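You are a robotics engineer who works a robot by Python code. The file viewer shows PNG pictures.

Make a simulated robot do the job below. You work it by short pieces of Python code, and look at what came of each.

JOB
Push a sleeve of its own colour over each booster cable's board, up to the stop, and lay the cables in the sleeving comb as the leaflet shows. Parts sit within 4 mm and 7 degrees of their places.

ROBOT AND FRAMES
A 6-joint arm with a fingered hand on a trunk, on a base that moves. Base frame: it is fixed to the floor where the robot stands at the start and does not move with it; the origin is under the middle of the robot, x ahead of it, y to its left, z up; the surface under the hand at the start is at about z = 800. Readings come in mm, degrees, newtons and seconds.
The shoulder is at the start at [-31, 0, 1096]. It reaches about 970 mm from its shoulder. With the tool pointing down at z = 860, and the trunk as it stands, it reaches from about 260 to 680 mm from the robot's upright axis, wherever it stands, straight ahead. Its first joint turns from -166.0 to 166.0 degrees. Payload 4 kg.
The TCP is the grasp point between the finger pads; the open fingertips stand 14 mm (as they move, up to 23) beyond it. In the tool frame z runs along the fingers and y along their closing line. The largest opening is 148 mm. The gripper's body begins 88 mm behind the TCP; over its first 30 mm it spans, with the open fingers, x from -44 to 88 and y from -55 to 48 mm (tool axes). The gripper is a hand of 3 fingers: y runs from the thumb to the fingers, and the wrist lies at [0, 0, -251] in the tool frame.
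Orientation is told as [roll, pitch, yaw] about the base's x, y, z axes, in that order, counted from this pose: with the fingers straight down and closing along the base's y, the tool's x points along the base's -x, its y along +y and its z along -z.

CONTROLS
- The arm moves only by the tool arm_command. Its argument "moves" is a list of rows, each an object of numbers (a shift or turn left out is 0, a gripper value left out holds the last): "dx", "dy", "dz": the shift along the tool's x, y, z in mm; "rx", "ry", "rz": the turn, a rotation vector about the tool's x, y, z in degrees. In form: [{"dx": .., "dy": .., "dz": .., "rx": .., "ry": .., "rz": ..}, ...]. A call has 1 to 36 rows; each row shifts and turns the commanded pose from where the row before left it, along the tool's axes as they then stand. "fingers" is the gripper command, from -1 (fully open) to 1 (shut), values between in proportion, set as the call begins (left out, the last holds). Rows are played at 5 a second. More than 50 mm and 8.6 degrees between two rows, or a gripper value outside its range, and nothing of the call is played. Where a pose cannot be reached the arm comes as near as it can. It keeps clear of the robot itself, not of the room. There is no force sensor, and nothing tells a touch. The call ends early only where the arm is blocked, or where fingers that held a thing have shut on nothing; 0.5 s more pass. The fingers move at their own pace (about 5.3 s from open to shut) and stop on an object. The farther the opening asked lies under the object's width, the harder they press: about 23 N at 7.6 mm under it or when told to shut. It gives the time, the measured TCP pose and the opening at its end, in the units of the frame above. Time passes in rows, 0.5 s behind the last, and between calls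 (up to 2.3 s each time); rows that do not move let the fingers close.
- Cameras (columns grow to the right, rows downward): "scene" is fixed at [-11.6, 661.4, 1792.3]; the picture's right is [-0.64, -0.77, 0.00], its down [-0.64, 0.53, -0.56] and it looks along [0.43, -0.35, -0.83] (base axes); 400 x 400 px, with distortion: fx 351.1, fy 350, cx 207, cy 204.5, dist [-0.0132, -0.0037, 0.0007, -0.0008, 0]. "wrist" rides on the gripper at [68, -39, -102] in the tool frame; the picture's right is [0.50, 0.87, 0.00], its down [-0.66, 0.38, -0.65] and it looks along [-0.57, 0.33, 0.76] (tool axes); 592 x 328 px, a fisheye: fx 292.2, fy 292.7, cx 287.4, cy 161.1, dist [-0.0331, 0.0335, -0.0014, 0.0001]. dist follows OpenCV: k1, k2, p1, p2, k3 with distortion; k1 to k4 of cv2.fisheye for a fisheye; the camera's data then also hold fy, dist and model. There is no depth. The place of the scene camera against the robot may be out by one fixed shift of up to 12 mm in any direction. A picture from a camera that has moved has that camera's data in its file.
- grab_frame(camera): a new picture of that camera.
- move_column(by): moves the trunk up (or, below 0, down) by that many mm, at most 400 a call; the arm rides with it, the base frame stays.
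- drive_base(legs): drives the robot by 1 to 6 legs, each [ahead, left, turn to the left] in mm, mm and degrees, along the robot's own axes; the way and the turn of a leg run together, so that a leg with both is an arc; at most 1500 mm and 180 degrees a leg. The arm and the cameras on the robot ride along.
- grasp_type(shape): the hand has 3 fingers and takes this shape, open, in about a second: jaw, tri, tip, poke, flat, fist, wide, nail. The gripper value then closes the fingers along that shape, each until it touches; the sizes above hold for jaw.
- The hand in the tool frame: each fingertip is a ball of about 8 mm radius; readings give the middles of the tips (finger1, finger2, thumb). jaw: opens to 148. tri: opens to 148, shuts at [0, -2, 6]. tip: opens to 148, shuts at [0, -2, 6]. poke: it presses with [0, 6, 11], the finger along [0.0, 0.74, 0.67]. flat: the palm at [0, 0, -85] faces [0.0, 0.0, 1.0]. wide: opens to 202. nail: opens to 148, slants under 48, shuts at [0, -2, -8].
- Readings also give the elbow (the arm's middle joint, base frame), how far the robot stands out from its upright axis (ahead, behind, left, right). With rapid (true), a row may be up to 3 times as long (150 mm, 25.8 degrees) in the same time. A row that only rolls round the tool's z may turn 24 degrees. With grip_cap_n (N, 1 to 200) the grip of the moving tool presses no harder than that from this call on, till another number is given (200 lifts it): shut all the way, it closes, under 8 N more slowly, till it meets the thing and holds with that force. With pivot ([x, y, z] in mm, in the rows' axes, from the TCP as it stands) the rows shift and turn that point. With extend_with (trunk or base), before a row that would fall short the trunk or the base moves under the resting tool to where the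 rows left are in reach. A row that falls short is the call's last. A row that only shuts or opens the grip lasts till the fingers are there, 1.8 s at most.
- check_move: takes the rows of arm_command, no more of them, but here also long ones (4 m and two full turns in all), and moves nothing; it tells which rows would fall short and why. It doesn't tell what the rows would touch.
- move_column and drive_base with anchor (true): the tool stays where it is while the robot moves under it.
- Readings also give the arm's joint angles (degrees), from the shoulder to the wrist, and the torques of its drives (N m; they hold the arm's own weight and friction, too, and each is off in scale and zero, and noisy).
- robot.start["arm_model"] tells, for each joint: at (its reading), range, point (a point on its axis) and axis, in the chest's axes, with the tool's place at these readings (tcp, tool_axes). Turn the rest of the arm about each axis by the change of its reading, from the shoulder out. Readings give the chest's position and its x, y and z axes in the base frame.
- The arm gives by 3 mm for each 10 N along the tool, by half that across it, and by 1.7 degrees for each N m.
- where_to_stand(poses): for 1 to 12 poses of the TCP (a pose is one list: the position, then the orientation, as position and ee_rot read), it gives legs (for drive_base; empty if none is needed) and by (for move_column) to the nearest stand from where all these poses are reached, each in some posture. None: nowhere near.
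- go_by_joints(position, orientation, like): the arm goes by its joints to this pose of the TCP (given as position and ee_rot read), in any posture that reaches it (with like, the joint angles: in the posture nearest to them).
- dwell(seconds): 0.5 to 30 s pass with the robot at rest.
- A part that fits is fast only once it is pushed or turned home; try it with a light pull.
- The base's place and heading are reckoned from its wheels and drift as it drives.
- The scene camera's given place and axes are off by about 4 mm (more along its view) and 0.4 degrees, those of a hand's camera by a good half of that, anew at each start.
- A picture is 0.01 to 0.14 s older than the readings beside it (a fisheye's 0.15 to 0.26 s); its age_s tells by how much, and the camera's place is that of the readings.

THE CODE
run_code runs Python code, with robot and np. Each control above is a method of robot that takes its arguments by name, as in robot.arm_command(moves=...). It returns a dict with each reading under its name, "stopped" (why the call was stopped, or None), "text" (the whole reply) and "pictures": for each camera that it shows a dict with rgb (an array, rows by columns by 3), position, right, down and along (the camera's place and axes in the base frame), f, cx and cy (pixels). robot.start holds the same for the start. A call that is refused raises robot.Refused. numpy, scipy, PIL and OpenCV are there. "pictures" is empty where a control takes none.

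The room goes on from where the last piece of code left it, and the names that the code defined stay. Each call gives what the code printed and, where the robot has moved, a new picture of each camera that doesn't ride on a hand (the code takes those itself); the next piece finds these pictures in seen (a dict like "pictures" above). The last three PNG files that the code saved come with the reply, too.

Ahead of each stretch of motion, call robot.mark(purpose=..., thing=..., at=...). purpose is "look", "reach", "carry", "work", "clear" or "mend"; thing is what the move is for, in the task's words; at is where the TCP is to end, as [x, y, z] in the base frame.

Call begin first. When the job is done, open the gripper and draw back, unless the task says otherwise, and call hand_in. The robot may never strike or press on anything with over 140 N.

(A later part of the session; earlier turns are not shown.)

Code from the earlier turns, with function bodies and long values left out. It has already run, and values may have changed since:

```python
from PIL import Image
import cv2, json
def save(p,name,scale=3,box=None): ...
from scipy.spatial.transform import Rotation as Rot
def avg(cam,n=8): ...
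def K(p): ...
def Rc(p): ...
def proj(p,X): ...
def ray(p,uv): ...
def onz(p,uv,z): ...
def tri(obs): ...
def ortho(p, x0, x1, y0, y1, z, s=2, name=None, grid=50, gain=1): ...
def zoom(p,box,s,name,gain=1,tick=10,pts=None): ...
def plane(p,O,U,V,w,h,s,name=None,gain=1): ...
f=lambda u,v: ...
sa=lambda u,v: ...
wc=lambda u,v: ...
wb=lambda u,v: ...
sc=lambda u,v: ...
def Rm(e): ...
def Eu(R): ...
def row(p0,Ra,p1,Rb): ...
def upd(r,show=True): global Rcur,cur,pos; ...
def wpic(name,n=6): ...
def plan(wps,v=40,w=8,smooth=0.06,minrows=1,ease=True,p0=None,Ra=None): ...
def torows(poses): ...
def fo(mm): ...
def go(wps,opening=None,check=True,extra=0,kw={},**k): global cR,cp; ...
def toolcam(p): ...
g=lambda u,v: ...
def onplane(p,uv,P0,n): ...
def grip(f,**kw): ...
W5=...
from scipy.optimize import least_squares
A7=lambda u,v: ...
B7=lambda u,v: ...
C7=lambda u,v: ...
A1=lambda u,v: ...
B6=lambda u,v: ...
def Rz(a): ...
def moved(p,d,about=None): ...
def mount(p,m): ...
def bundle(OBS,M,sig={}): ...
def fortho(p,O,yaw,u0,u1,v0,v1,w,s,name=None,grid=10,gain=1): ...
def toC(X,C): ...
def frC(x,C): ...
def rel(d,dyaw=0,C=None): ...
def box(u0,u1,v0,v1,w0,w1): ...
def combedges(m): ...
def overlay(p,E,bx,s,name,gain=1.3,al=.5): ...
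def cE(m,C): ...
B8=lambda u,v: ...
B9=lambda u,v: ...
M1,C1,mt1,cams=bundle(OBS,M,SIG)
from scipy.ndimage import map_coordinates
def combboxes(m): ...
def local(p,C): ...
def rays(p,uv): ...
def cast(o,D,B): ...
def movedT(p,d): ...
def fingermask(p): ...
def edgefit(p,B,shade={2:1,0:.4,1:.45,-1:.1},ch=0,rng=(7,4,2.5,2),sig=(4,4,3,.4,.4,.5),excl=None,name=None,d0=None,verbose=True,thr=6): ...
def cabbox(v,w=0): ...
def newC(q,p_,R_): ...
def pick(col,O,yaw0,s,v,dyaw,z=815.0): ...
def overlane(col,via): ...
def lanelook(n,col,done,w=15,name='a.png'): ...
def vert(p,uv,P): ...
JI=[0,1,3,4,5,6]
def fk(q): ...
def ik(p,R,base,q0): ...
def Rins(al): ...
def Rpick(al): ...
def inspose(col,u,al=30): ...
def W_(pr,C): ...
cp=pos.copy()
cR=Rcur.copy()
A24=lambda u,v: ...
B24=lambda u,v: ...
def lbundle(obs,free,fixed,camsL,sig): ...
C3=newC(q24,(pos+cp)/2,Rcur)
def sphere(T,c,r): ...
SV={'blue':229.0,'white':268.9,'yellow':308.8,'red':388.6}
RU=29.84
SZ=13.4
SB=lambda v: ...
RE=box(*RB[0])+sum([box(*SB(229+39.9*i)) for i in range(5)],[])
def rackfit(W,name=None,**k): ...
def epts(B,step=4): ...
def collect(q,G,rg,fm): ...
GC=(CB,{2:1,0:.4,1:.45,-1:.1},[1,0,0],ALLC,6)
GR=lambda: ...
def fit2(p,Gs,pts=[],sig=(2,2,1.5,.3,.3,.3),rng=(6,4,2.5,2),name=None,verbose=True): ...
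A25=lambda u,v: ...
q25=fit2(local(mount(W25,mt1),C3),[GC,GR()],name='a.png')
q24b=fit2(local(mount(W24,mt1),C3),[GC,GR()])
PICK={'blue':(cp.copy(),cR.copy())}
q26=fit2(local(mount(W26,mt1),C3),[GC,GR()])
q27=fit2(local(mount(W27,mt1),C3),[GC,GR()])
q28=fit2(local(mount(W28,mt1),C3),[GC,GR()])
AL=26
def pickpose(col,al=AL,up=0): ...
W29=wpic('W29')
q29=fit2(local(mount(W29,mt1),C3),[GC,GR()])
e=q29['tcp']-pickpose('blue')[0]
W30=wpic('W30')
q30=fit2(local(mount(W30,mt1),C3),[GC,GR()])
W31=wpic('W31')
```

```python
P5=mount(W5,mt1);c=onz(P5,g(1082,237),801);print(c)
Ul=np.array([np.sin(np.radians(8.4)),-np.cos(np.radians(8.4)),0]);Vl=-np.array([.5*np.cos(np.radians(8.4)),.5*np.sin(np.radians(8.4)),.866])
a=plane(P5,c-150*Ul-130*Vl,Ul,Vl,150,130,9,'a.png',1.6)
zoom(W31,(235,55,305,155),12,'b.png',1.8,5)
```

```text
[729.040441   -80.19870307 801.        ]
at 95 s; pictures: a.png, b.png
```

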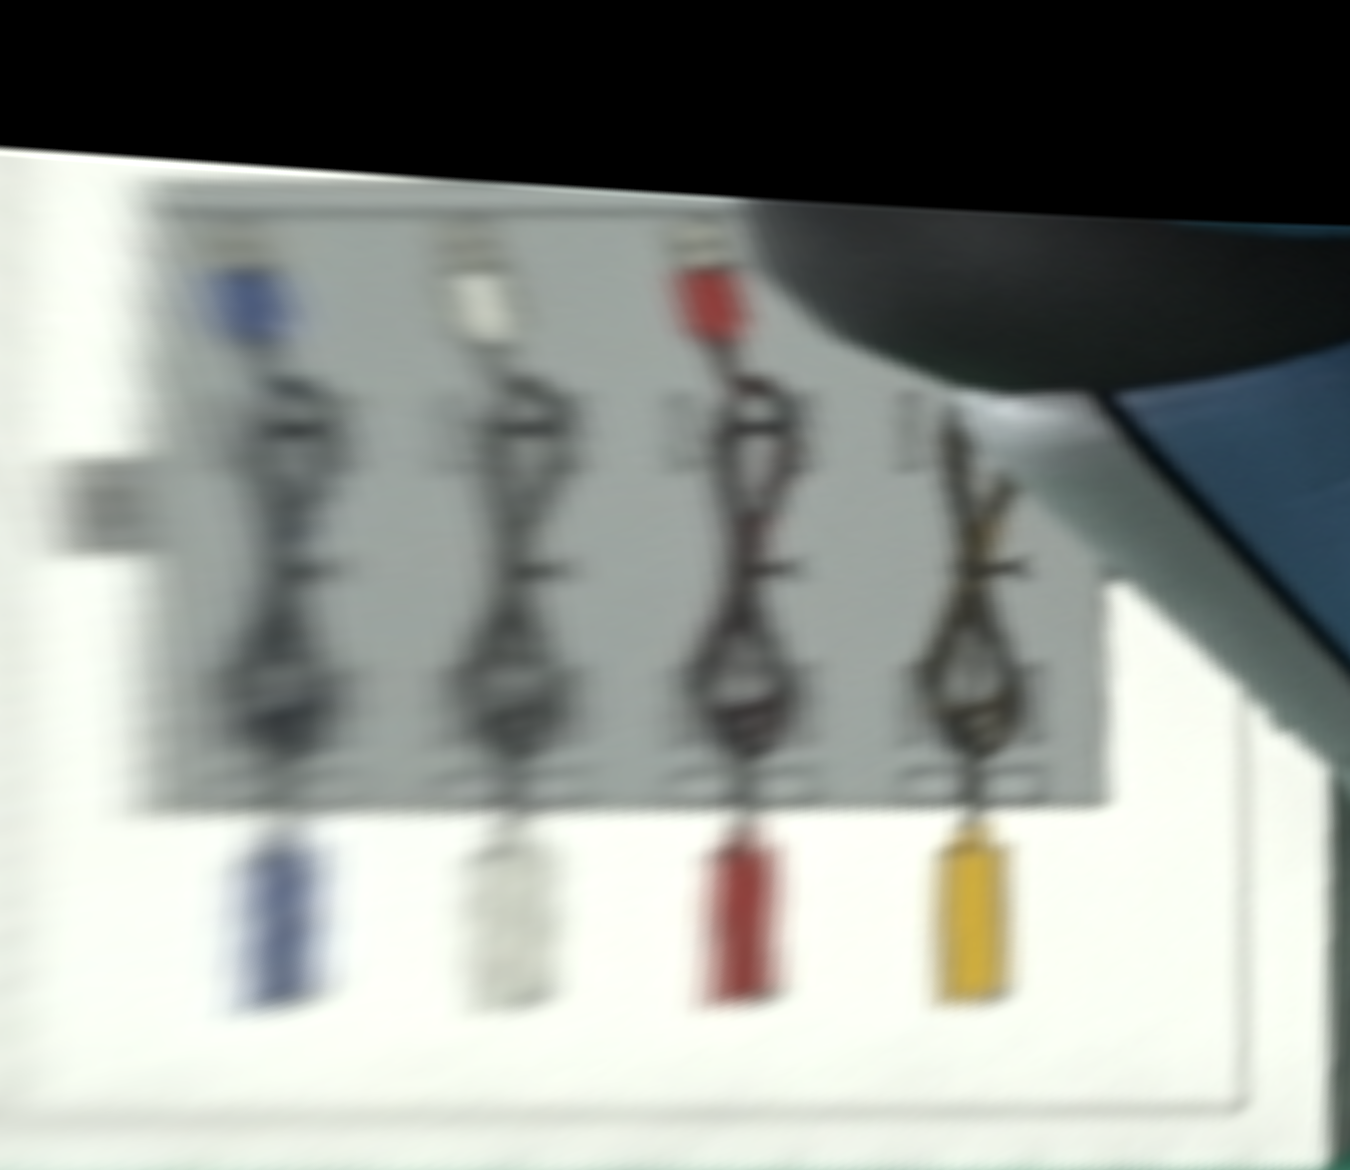

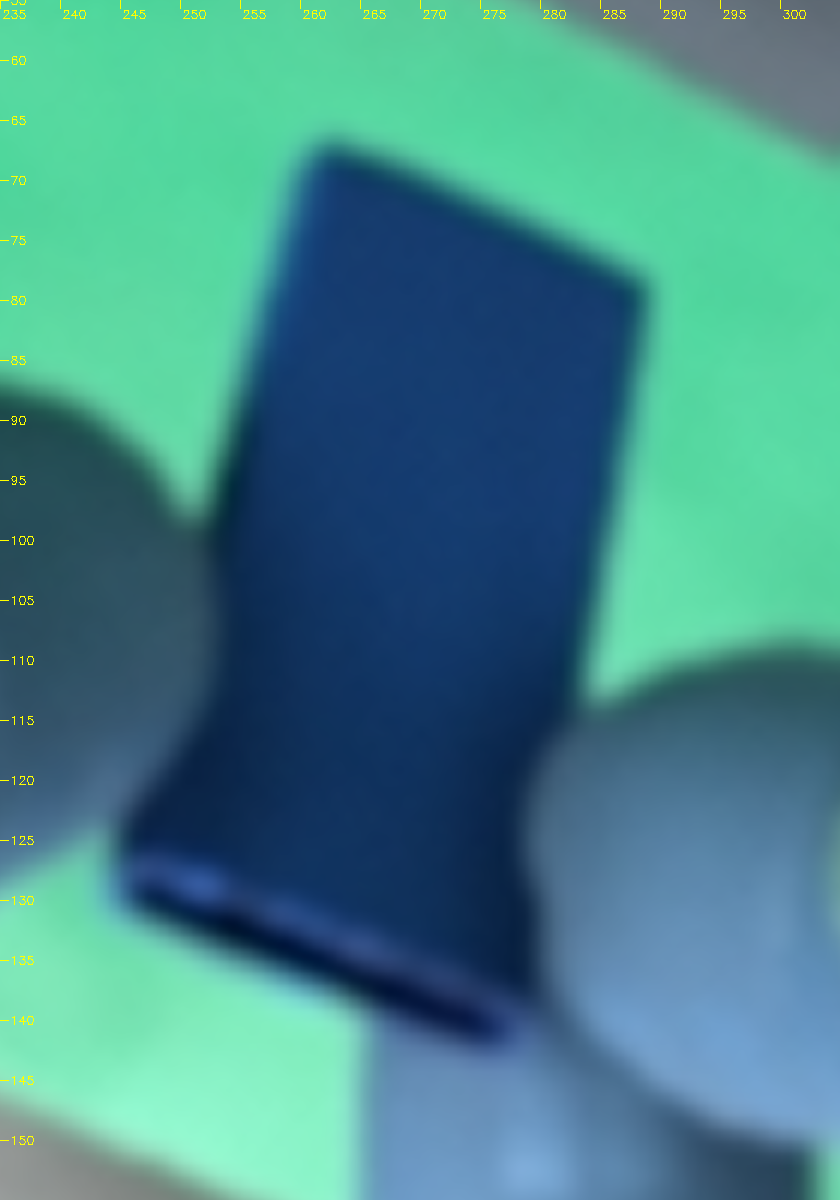

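```python
from scipy.spatial import ConvexHull
def rim(W,T,n=9):
    r=T/2;a=np.linspace(-np.pi/2,np.pi/2,n)
    h=np.c_[W/2-r+r*np.cos(a),r*np.sin(a)];return np.vstack([h,-h])
def slvpts(o,R,W,T,L):   # o = rear centre, R columns: axis, wide, thin
    c=rim(W,T);A=np.c_[np.zeros(len(c)),c];return np.vstack([A,A+[L,0,0]])@R.T+o
def tipmask(p,rad=9.5):
    T=toolcam(p);m=np.zeros(p['rgb'].shape[:2],np.uint8)
    for tip,a in zip(p['tips'],(30,150,270)):
        e=np.array([np.cos(np.radians(a)),np.sin(np.radians(a)),0]);tip=np.array(tip)
        for X in np.linspace(tip,tip+e*22-[0,0,32],10):
            uv=proj(T,X);cv2.circle(m,(int(round(uv[0])),int(round(uv[1]))),int(292*np.arcsin(rad/np.linalg.norm(X-T['position'])))+2,1,-1)
    return m
def hullsamples(uv,step=1.5):
    h=uv[ConvexHull(uv).vertices];h2=np.roll(h,-1,0);L=np.linalg.norm(h2-h,axis=1);cs=np.r_[0,np.cumsum(L)]
    s=np.arange(0,cs[-1],step);i=np.searchsorted(cs,s,'right')-1;t=(h2-h)[i]/L[i,None]
    return h[i]+t*(s-cs[i])[:,None],np.c_[t[:,1],-t[:,0]]
def findedges(rgb,P,N,rg,mask,thr=4):
    ok=(P[:,1]>2)&(P[:,1]<320)&(P[:,0]>2)&(P[:,0]<588);P,N=P[ok],N[ok];ok=mask[P[:,1].astype(int),P[:,0].astype(int)]==0;P,N=P[ok],N[ok]
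    s=np.arange(-rg-1,rg+1.01,.125);Pn=P[:,None]+s[None,:,None]*N[:,None]
    pr=np.stack([map_coordinates(rgb[...,c],[Pn[...,1],Pn[...,0]],order=3,mode='nearest') for c in range(3)],-1)
    G=np.linalg.norm(pr[:,16:]-pr[:,:-16],axis=-1)/2;s=s[8:-8];j=G.argmax(1);k=(j>0)&(j<len(s)-1)&(G.max(1)>thr)
    return P[k]+s[j[k],None]*N[k]
def hulld(uv,E): eq=ConvexHull(uv).equations;return (E@eq[:,:2].T+eq[:,2]).max(1)
def drawhull(p,uvs,E,bx,s,name,gain=1.8):
    im=zoom(p,bx,s,None,gain,5);ov=im.copy()
    for uv in uvs: cv2.polylines(ov,[np.round((uv-bx[:2])*s*16).astype(np.int32)],True,(255,0,255),1,cv2.LINE_AA,4)
    im=cv2.addWeighted(im,.4,ov,.6,0)
    if E is not None:
        for e in E:cv2.circle(im,tuple(int(round(x)) for x in (e-bx[:2])*s),1,(255,255,0),-1)
    if name:Image.fromarray(im).save(name)
    return im
Rdown=np.array([[0,0,-1.],[0,1,0],[1,0,0]]).T
for nm,q,v0 in[('24',q24b,229),('25',q25,229),('28',q28,229),('25y',q25,308.8),('26w',q26,268.9)]:
    mk=tipmask(q);x=np.array([v0,SZ,16.4])
    for rg in(3,2):
        U=lambda x:proj(q,slvpts([RU,x[0],x[1]],Rdown,x[2],4,40))
        P,N=hullsamples(proj(q,slvpts([RU,x[0],x[1]],Rdown,x[2],4,20)));k=np.abs(hulld(U(x),P))<.3;E=findedges(q['rgb'],P[k],N[k],rg,mk)
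        so=least_squares(lambda x:hulld(U(x),E)/.3,x,loss='cauchy');x=so.x
    print(nm,x.round(2),len(E),np.median(np.abs(so.fun))*.3)
def slvpose(x,L=40):
    # x: pitch alpha, yaw, roll, y of centre at pinch, across offset, rear overhang
    a=np.radians(x[0]);R=np.array([[np.sin(a),0,np.cos(a)],[0,-1,0],[np.cos(a),0,-np.sin(a)]]).T@Rot.from_euler('zx',x[1:3],degrees=True).as_matrix()
    return np.array([0,x[3],6])+R[:,2]*x[4]-R[:,0]*x[5],R
def slvfit(W,x0=(22,0,0,-12,0,7),Wd=16.3,L=40,name='a.png',rngs=(9,5,3,2),mask=None,sg=(15,10,4,3,.5,3),prior=None):
    T=toolcam(mount(W,mt1));mk=tipmask(mount(W,mt1));x=np.array(x0,float);pr=np.array([x0[0],x0[1],0,-12,0,x0[5]]) if prior is None else np.array(prior)
    if mask is not None:mk=mk|mask
    U=lambda x:proj(T,slvpts(*slvpose(x),Wd,4,L))
    for rg in rngs:
        P,N=hullsamples(U(x));E=findedges(W['rgb'],P,N,rg,mk)
        so=least_squares(lambda x:np.r_[hulld(U(x),E)/.5,(x-pr)/np.array(sg)],x,loss='cauchy' if rg<5 else 'soft_l1',x_scale=sg);x=so.x
    o,R=slvpose(x);print('sleeve',x.round(2),'n',len(E),'mad',(np.median(np.abs(so.fun[:-6]))*.5).round(2),'sd',np.sqrt(np.diag(np.linalg.inv(so.jac.T@so.jac))).round(2),'mouth',(o+L*R[:,0]).round(1))
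    uv=U(x)
    if name:drawhull(W,[uv[ConvexHull(uv).vertices],uv[:18],uv[18:]],E,(230,45,315,155),9,name)
    return x
for L in(38,40,41): xs=slvfit(W31,(20,5,0,-12,0,7),L=L,name='a.png' if L==40 else None)
```

```text
24 [229.03  12.65  16.23] 64 0.04436253124146106
25 [228.92  12.87  16.31] 75 0.07039979246388839
28 [229.42  13.07  16.29] 65 0.03724967040454885
25y [307.81  12.85  16.27] 40 0.0965490170986314
26w [268.15  12.77  17.14] 40 0.1147756718815458
sleeve [ 19.63   2.57  -0.72 -12.35  -0.05   5.05] n 77 mad 0.12 sd [0.34 0.4  0.95 0.21 0.42 0.33] mouth [ 11.  -13.8  37. ]
sleeve [ 16.64   1.65  -2.18 -12.47   0.34   5.47] n 77 mad 0.01 sd [0.4  0.37 0.91 0.22 0.58 0.51] mouth [ 10.2 -13.5  39. ]
sleeve [ 15.16   1.2   -2.52 -12.59   0.81   5.95] n 77 mad 0.08 sd [0.45 0.37 0.97 0.24 0.68 0.63] mouth [  9.9 -13.4  39.6]
at 95 s; pictures: a.png
```

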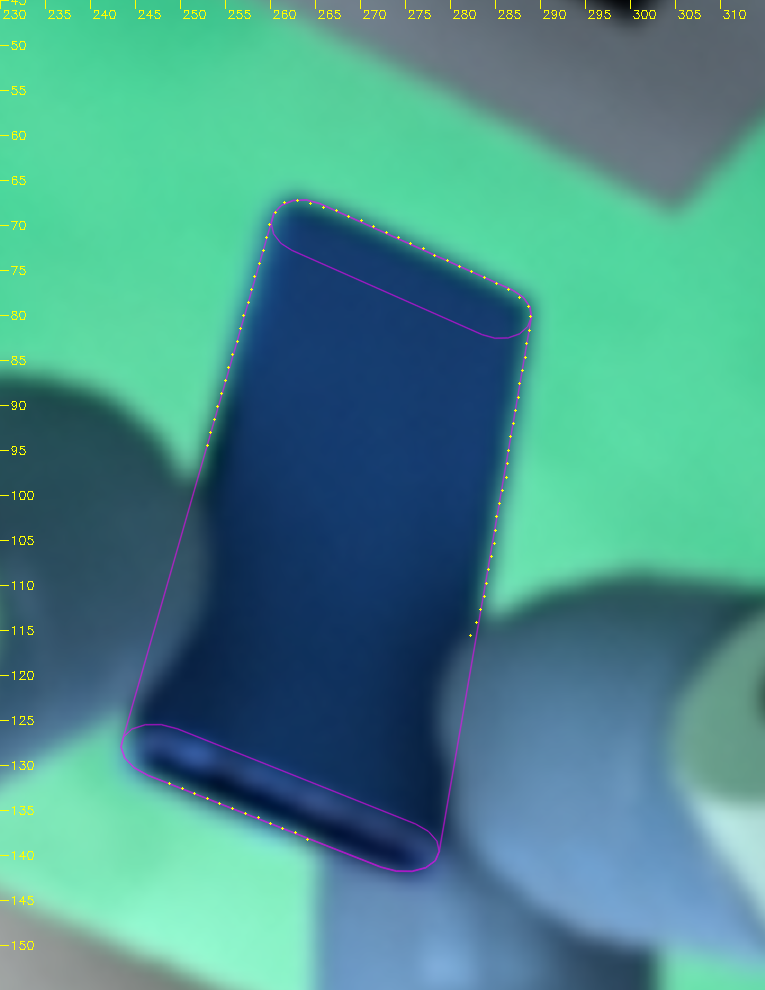

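```python
upd(robot.dwell(seconds=1.0))
W32=wpic('W32');xs=slvfit(W32,(16.6,1.6,0,-12,0,5.5))
```

```text
{'stopped': None, 't': 95.8, 'position': [439.0, 556.2, 883.2], 'ee_rot': [0.0, -26.2, -171.8], 'gripper_width': 16.1, 'fingertips': [[2.9, 2.9, 6.4], [-5.9, 1.7, 4.9], [0.3, -25.8, 6.6]], 'joint angles': [6.8, 41.1, 0.0, 81.2, -5.9, 74.2, 77.1], 'joint torques': [0.68, -14.58, 0.3, -6.79, 0.12, 0.46, -0.17], 'robot x, y, heading': [-15.7, 647.9, -0.4]}
sleeve [ 16.58   1.58  -2.31 -12.34   0.35   5.44] n 77 mad 0.12 sd [0.43 0.39 0.99 0.23 0.61 0.53] mouth [ 10.2 -13.3  39. ]
at 96 s; pictures: scene, a.png
```

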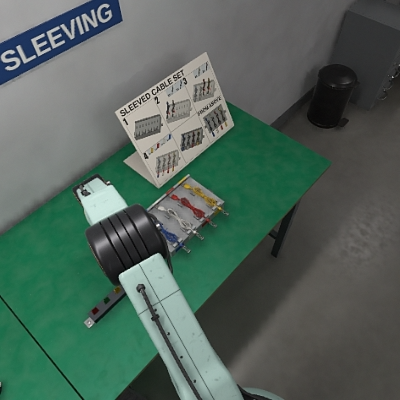

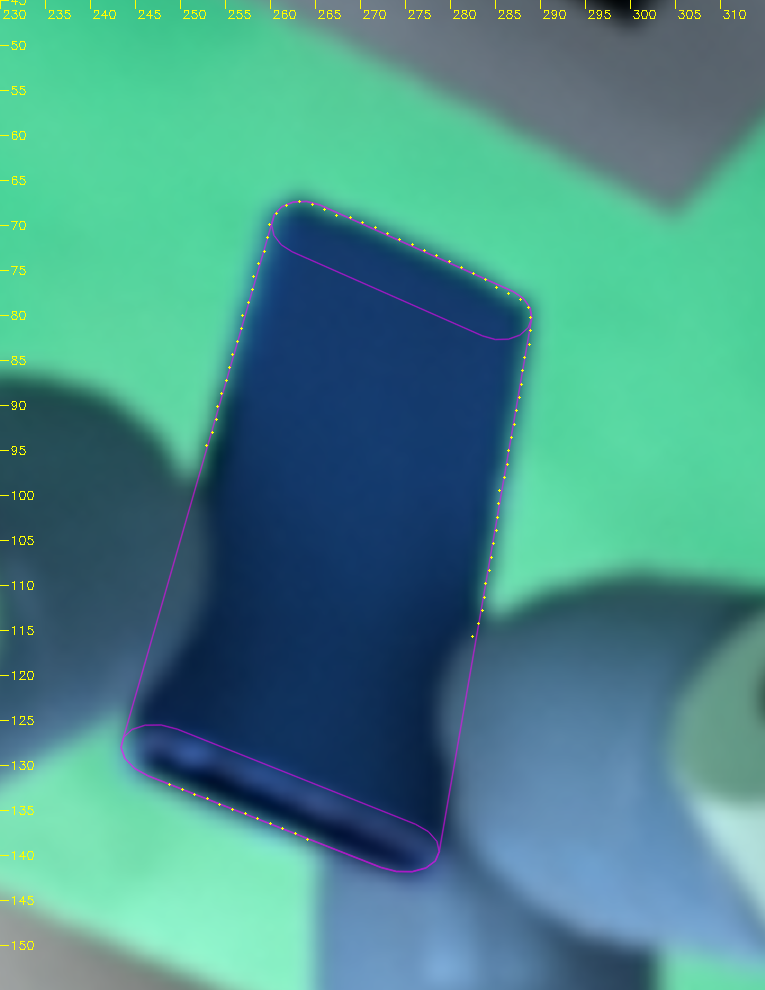

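```python
T=toolcam(mount(W32,mt1));e1=np.array([.866,.5,0]);t1=np.array([.5,-.866,0])
for off in(8.5,9.5,10.5):
    J=onplane(T,A25(1260,717),t1*off,t1);Jo=onplane(T,A25(1410,715),t1*off,t1);J3=onplane(T,A25(947,549),t1*(off-1),t1);print(off,(J@e1).round(1),J[2].round(1),np.linalg.norm(Jo-J).round(1),(J3@e1).round(1),J3[2].round(1))
def handfor(x,mouth,pitch=0,yaw=0,roll=0):
    """hand pose (comb frame) that puts the sleeve's mouth at the point; pitch>0 = nose down"""
    o,Rs=slvpose(x);Rd=Rot.from_euler('ZYX',[yaw,pitch,roll],degrees=True).as_matrix();R=Rd@Rs.T
    return np.asarray(mouth,float)-R@(o+40*Rs[:,0]),R
def elbowh(pr,rad=46.5,z=-45):
    return (pr[0]+pr[1]@np.array([-.866*rad,.5*rad,z]))[2]+33
for pt in(0,2,4):
    pr=handfor(xs,[-55,88,5.7],pt);print(pt,pr[0].round(1),Eu(pr[1]).round(1),'elbow centre over table',elbowh(pr).round(1))
pre=W_(handfor(xs,[-54,88,9],3),C3)
mid=(frC([-55,150,70],C3),Rz(C3[3])@Rins(65))
ps=plan([mid,pre],v=35);print(len(ps),robot.check_move(moves=torows(ps))['text'])
q=[6.8,41,81,-6,74,77]
for p_,R_ in ps: q,e=ik(p_,R_,np.array([-15.7,648,0.6]),q);print(q.round(0),end=' ')
```

```text
8.5 35.9 -36.1 8.6 19.8 -6.0
9.5 35.9 -37.3 8.5 20.1 -7.6
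10.5 35.9 -38.4 8.4 20.4 -9.2
0 [-95.6  75.8   6.6] [ -8.   73.3 170.7] elbow centre over table 12.9
2 [-95.6  75.8   8. ] [ -7.   71.3 171.7] elbow centre over table 16.2
4 [-95.5  75.8   9.4] [ -6.2  69.3 172.4] elbow centre over table 19.6
14 every row is in reach
fingertips at the last pose, as now bent (base frame): [[341.0, 399.0, 847.0], [336.0, 400.0, 839.0], [336.0, 428.0, 845.0]]
[ 9. 38. 85. -5. 69. 76.] [11. 32. 95. -4. 58. 73.] [ 14.  27. 103.  -1.  47.  69.] [ 17.  23. 112.   5.  37.  61.] [ 21.  19. 119.  15.  28.  49.] [ 26.  16. 125.  35.  21.  25.] [ 31.  15. 131.  68.  20. -11.] [ 36.  16. 135.  96.  25. -43.] [ 41.  20. 138. 111.  35. -63.] [ 46.  26. 140. 117.  46. -74.] [ 50.  33. 139. 119.  57. -82.] [ 54.  40. 138. 118.  68. -88.] [ 58.  48. 135. 116.  78. -91.] [ 59.  51. 133. 115.  81. -93.]
at 96 s; pictures: scene
```

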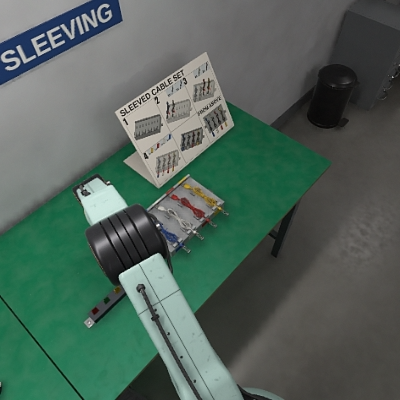

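```python
pre=W_(handfor(xs,[-55,88,7],2),C3)
def jpath(ps):
    q=np.array(cur['joint angles'])[JI];Q=[q]
    for p_,R_ in ps: q,e=ik(p_,R_,np.array([-15.7,648,0.6]),q);Q.append(q)
    return np.array(Q)
def Rx(a): return Rot.from_euler('x',a,degrees=True).as_matrix()
for v_,al,ro in[(150,65,0),(100,70,0),(130,62,12),(130,62,-12)]:
    mid=(frC([-70,v_,65],C3),Rz(C3[3])@Rx(ro)@Rins(al));Q=jpath(plan([mid,pre],v=35,w=7.5));print(v_,al,ro,len(Q),np.abs(np.diff(Q,axis=0)).max(0).round(0),Q[:,4].min().round(0),Q[:,2].max().round(0))
mid=(frC([-70,130,65],C3),Rz(C3[3])@Rx(12)@Rins(62));Q=jpath(plan([mid,pre],v=35,w=7.5))
if Q[:,4].min()>25:
    robot.mark(purpose='carry',thing='blue sleeve',at=[float(x) for x in pre[0]])
    r=go([mid,pre],v=35,w=7.5,extra=3)
    W33=wpic('W33');save(W33,'w.png',2.5)
    overlay(local(mount(W33,mt1),C3),combedges(M1),(0,0,592,200),2.6,'a.png')
```

```text
150 65 0 16 [ 5.  7. 10. 30. 11. 34.] 19.0 140.0
100 70 0 16 [ 5.  7.  9. 25. 10. 28.] 23.0 137.0
130 62 12 16 [ 5.  7.  9. 17. 10. 21.] 32.0 136.0
130 62 -12 16 [ 6.  7. 10. 63. 12. 66.] 7.0 143.0
{'stopped': None, 't': 99.5, 'position': [331.7, 399.8, 843.2], 'ee_rot': [-7.2, 71.0, -179.8], 'gripper_width': 16.2, 'fingertips': [[2.9, 2.9, 6.4], [-5.9, 1.7, 4.9], [0.3, -25.8, 6.6]], 'joint angles': [58.7, 52.0, 0.0, 133.2, 114.1, 82.2, -93.7], 'joint torques': [2.25, -11.98, 0.43, 0.8, 0.13, 1.05, -0.07], 'robot x, y, heading': [-15.7, 647.9, -0.4]}
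rows 18 err [-1.7 -0.5 -0.9] [0.1 0.3 0.3]
at 100 s; pictures: scene, w.png, a.png
```

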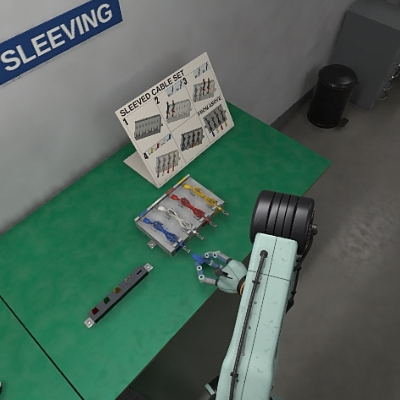

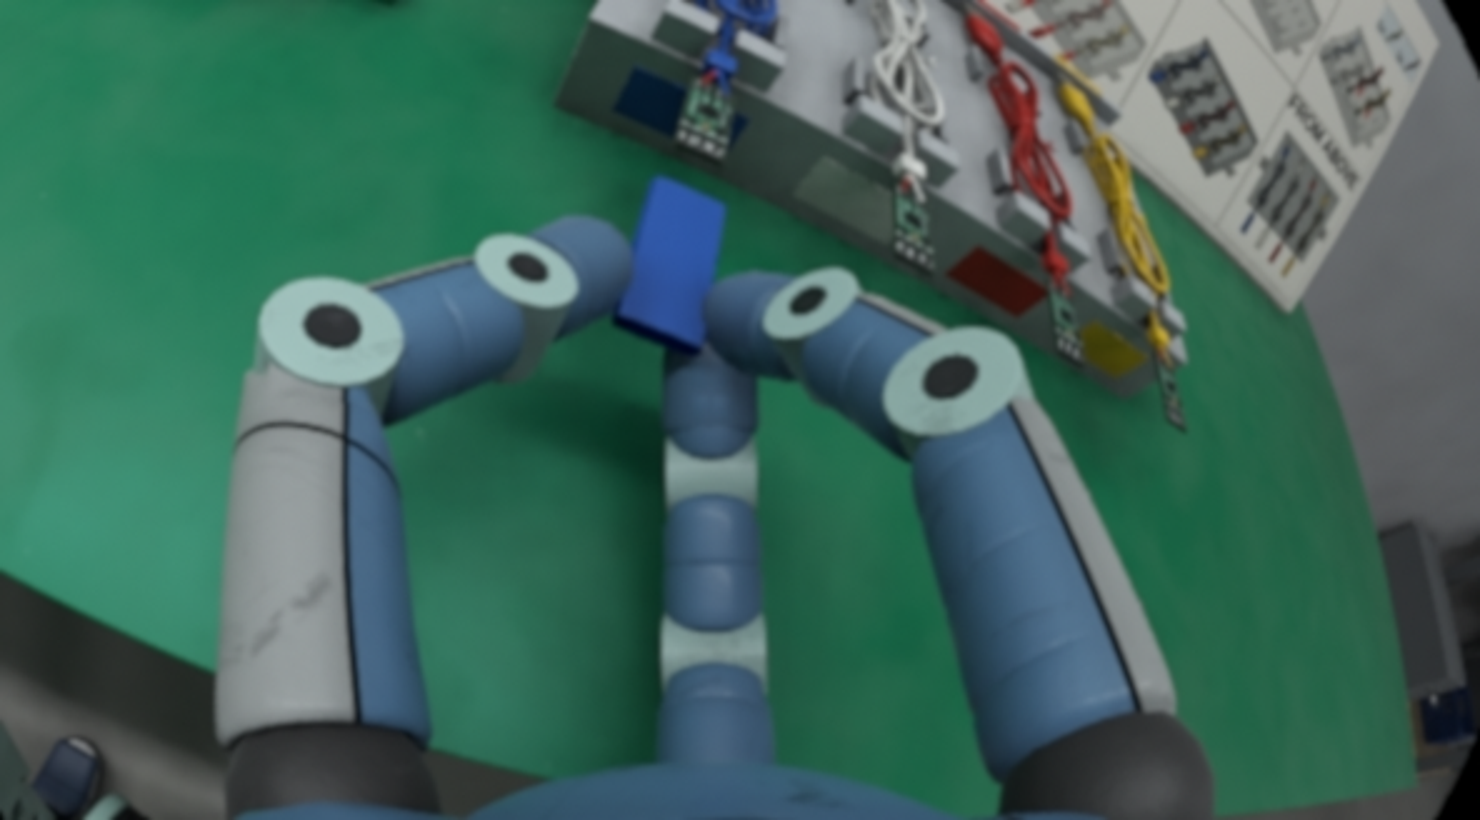

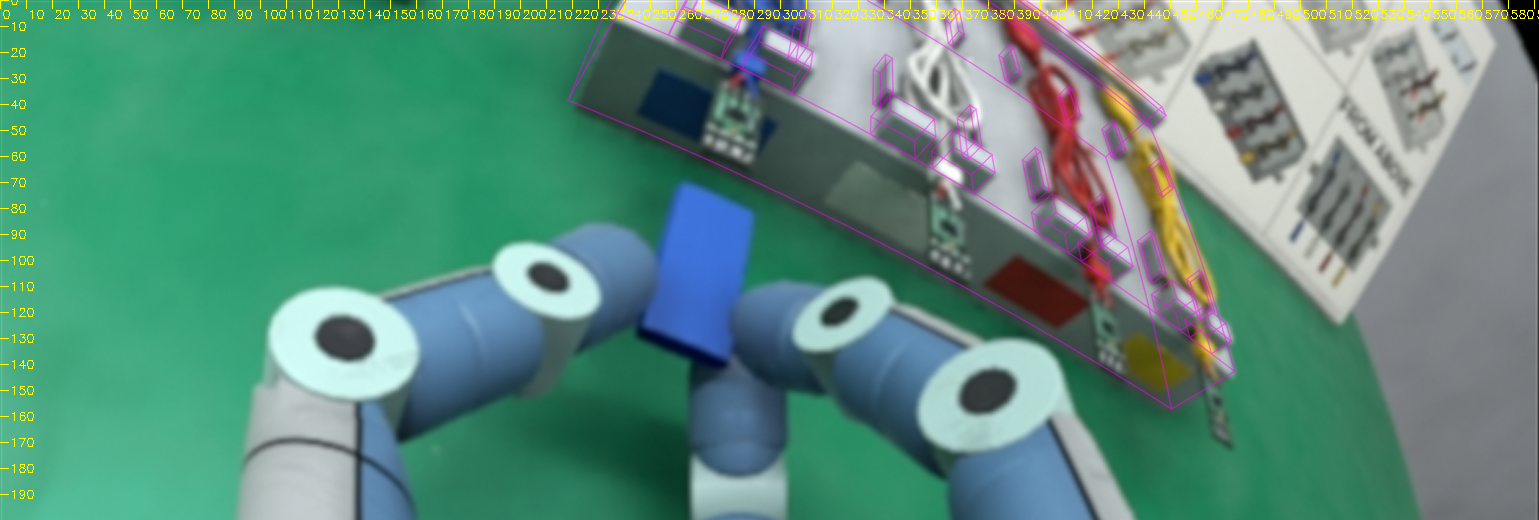

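```python
xs=slvfit(W33,(14,1.6,0,-12,0,5.5),name='c.png',rngs=(4,3,2))
q33=fit2(local(mount(W33,mt1),C3),[GC],sig=(3,3,2,.3,.3,.3),name='a.png')
zoom(W33,(235,0,325,100),12,'b.png',1.4,5)
```

```text
sleeve [ 19.58   1.51  -2.6  -11.09   0.29  10.11] n 59 mad 0.14 sd [3.2  1.16 1.63 0.28 0.75 1.32] mouth [ 10.3 -11.9  34.1]
fit n [111] mad 0.38 d [ 0.11  2.13  2.03  0.22  0.15 -0.07] tcp [-97.28  77.64  10.43] rot [ -7.8   70.81 171.17] sd [0.71 0.38 0.56 0.15 0.19 0.19]
at 100 s; pictures: c.png, a.png, b.png
```

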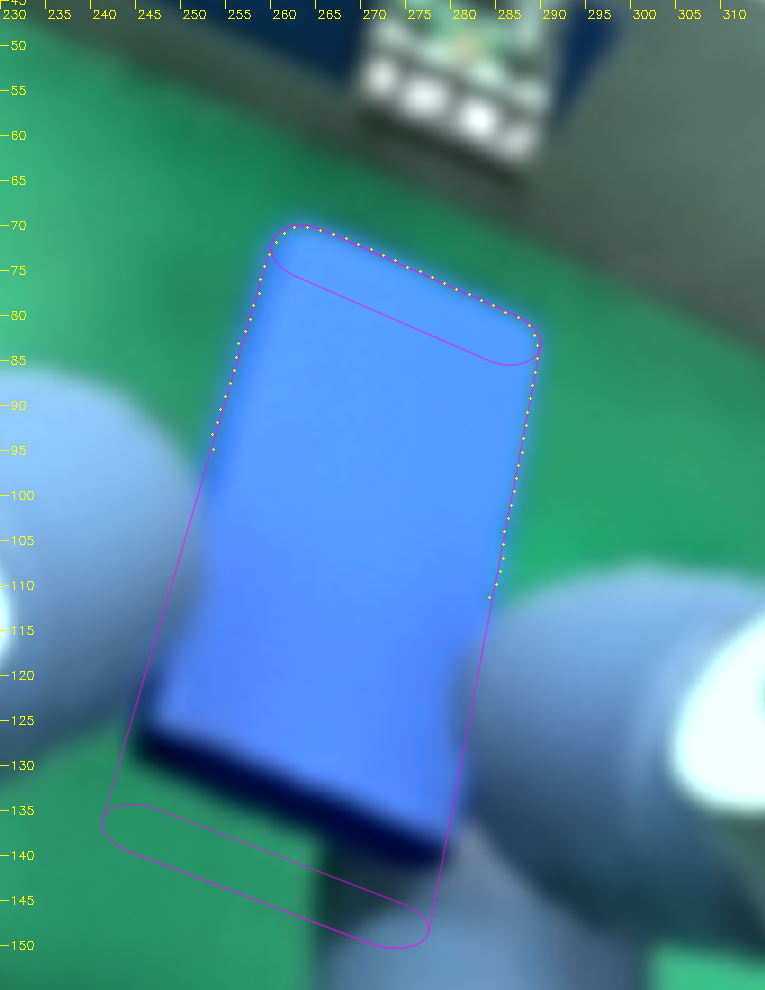

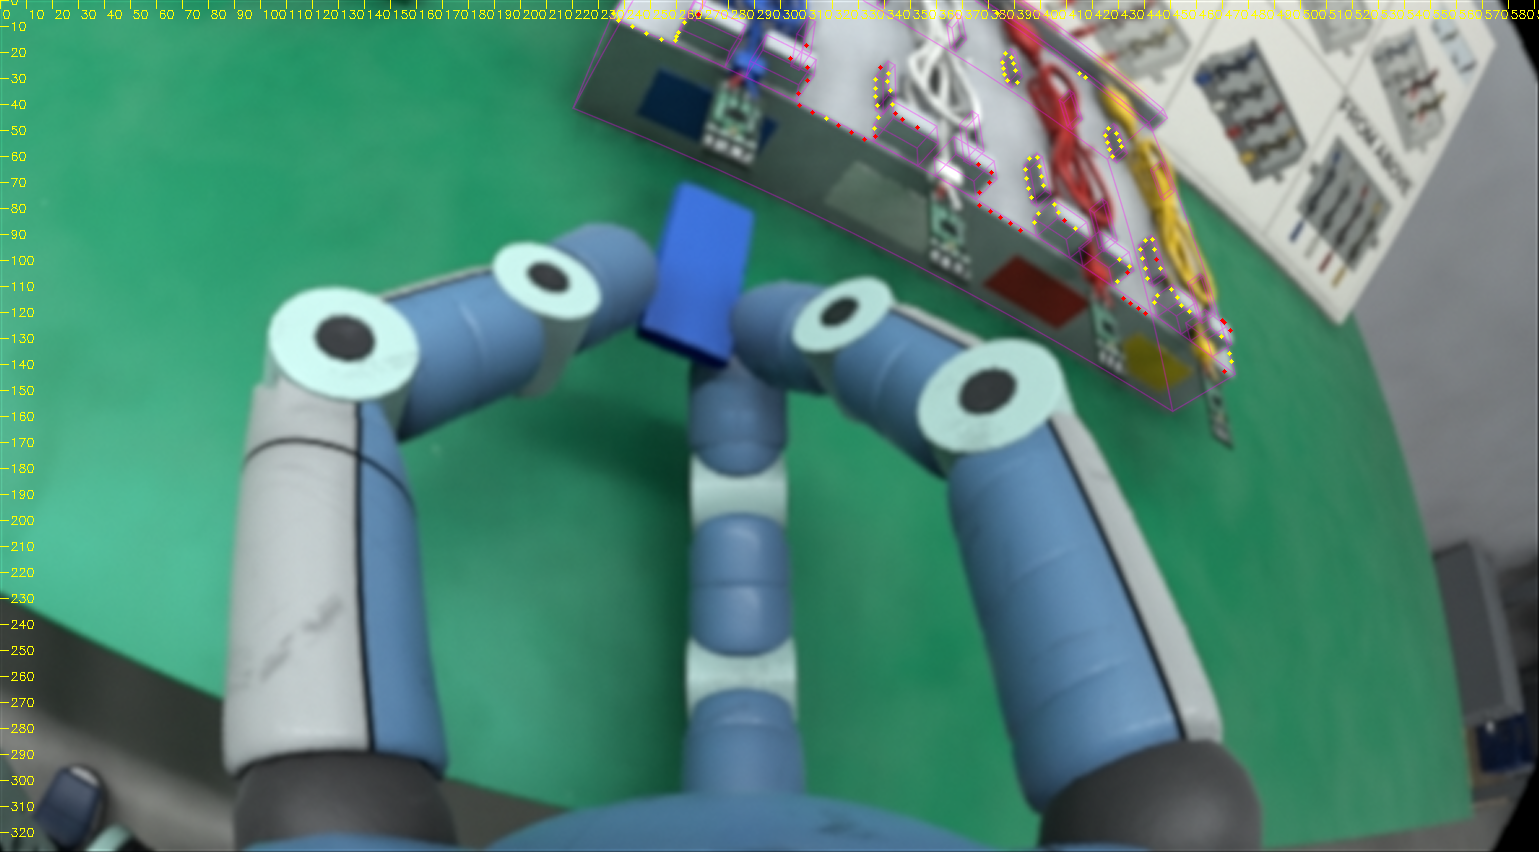

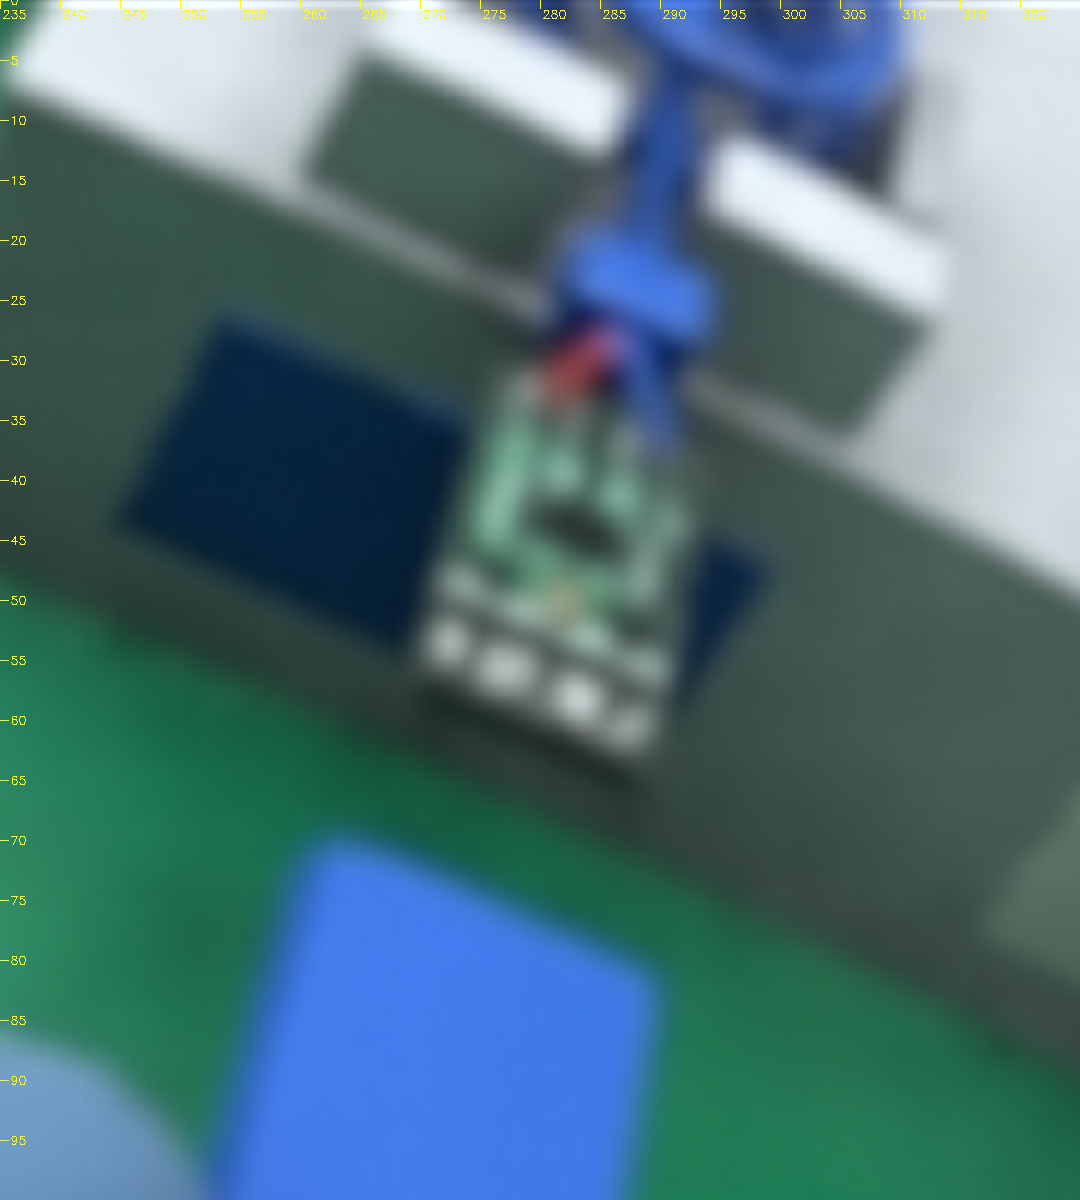

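```python
def lin(p,gm=2.2):
    q=dict(p);q['rgb']=255*(p['rgb']/255.)**gm*2;return q
for gm in(1,1.6,2.2):
  out=[]
  for nm,q,v0 in[('24',q24b,229),('25',q25,229),('28',q28,229),('25y',q25,307.8),('26w',q26,268.2),('27w',q27,268.2),('30w',q30,268.2),('30g',q30,347.5)]:
    mk=tipmask(q);x=np.array([v0,12.8,16.4]);im=lin(q,gm)['rgb']
    for rg in(3,2):
        U=lambda x:proj(q,slvpts([RU,x[0],x[1]],Rdown,x[2],4,40))
        P,N=hullsamples(proj(q,slvpts([RU,x[0],x[1]],Rdown,x[2],4,20)));k=np.abs(hulld(U(x),P))<.3;E=findedges(im,P[k],N[k],rg,mk,2)
        so=least_squares(lambda x:hulld(U(x),E)/.3,x,loss='cauchy');x=so.x
    out.append((nm,x[1:].round(2).tolist()))
  print(gm,out)
zoom(W30,(148,72,196,106),25,'a.png',1.2,5)
zoom(W31,(180,5,240,50),22,'b.png',1.2,5)
```

```text
1 [('24', [12.65, 16.21]), ('25', [12.87, 16.31]), ('28', [13.07, 16.29]), ('25y', [12.85, 16.24]), ('26w', [12.78, 17.13]), ('27w', [12.85, 17.24]), ('30w', [11.58, 17.23]), ('30g', [12.76, 16.45])]
1.6 [('24', [12.9, 16.47]), ('25', [13.0, 16.58]), ('28', [13.19, 16.59]), ('25y', [12.9, 16.49]), ('26w', [12.8, 17.12]), ('27w', [12.88, 17.23]), ('30w', [11.56, 17.2]), ('30g', [12.84, 16.66])]
2.2 [('24', [13.1, 16.64]), ('25', [13.11, 16.79]), ('28', [13.3, 16.79]), ('25y', [12.94, 16.62]), ('26w', [12.82, 17.11]), ('27w', [12.9, 17.22]), ('30w', [11.53, 17.22]), ('30g', [12.91, 16.84])]
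at 100 s; pictures: a.png, b.png
```

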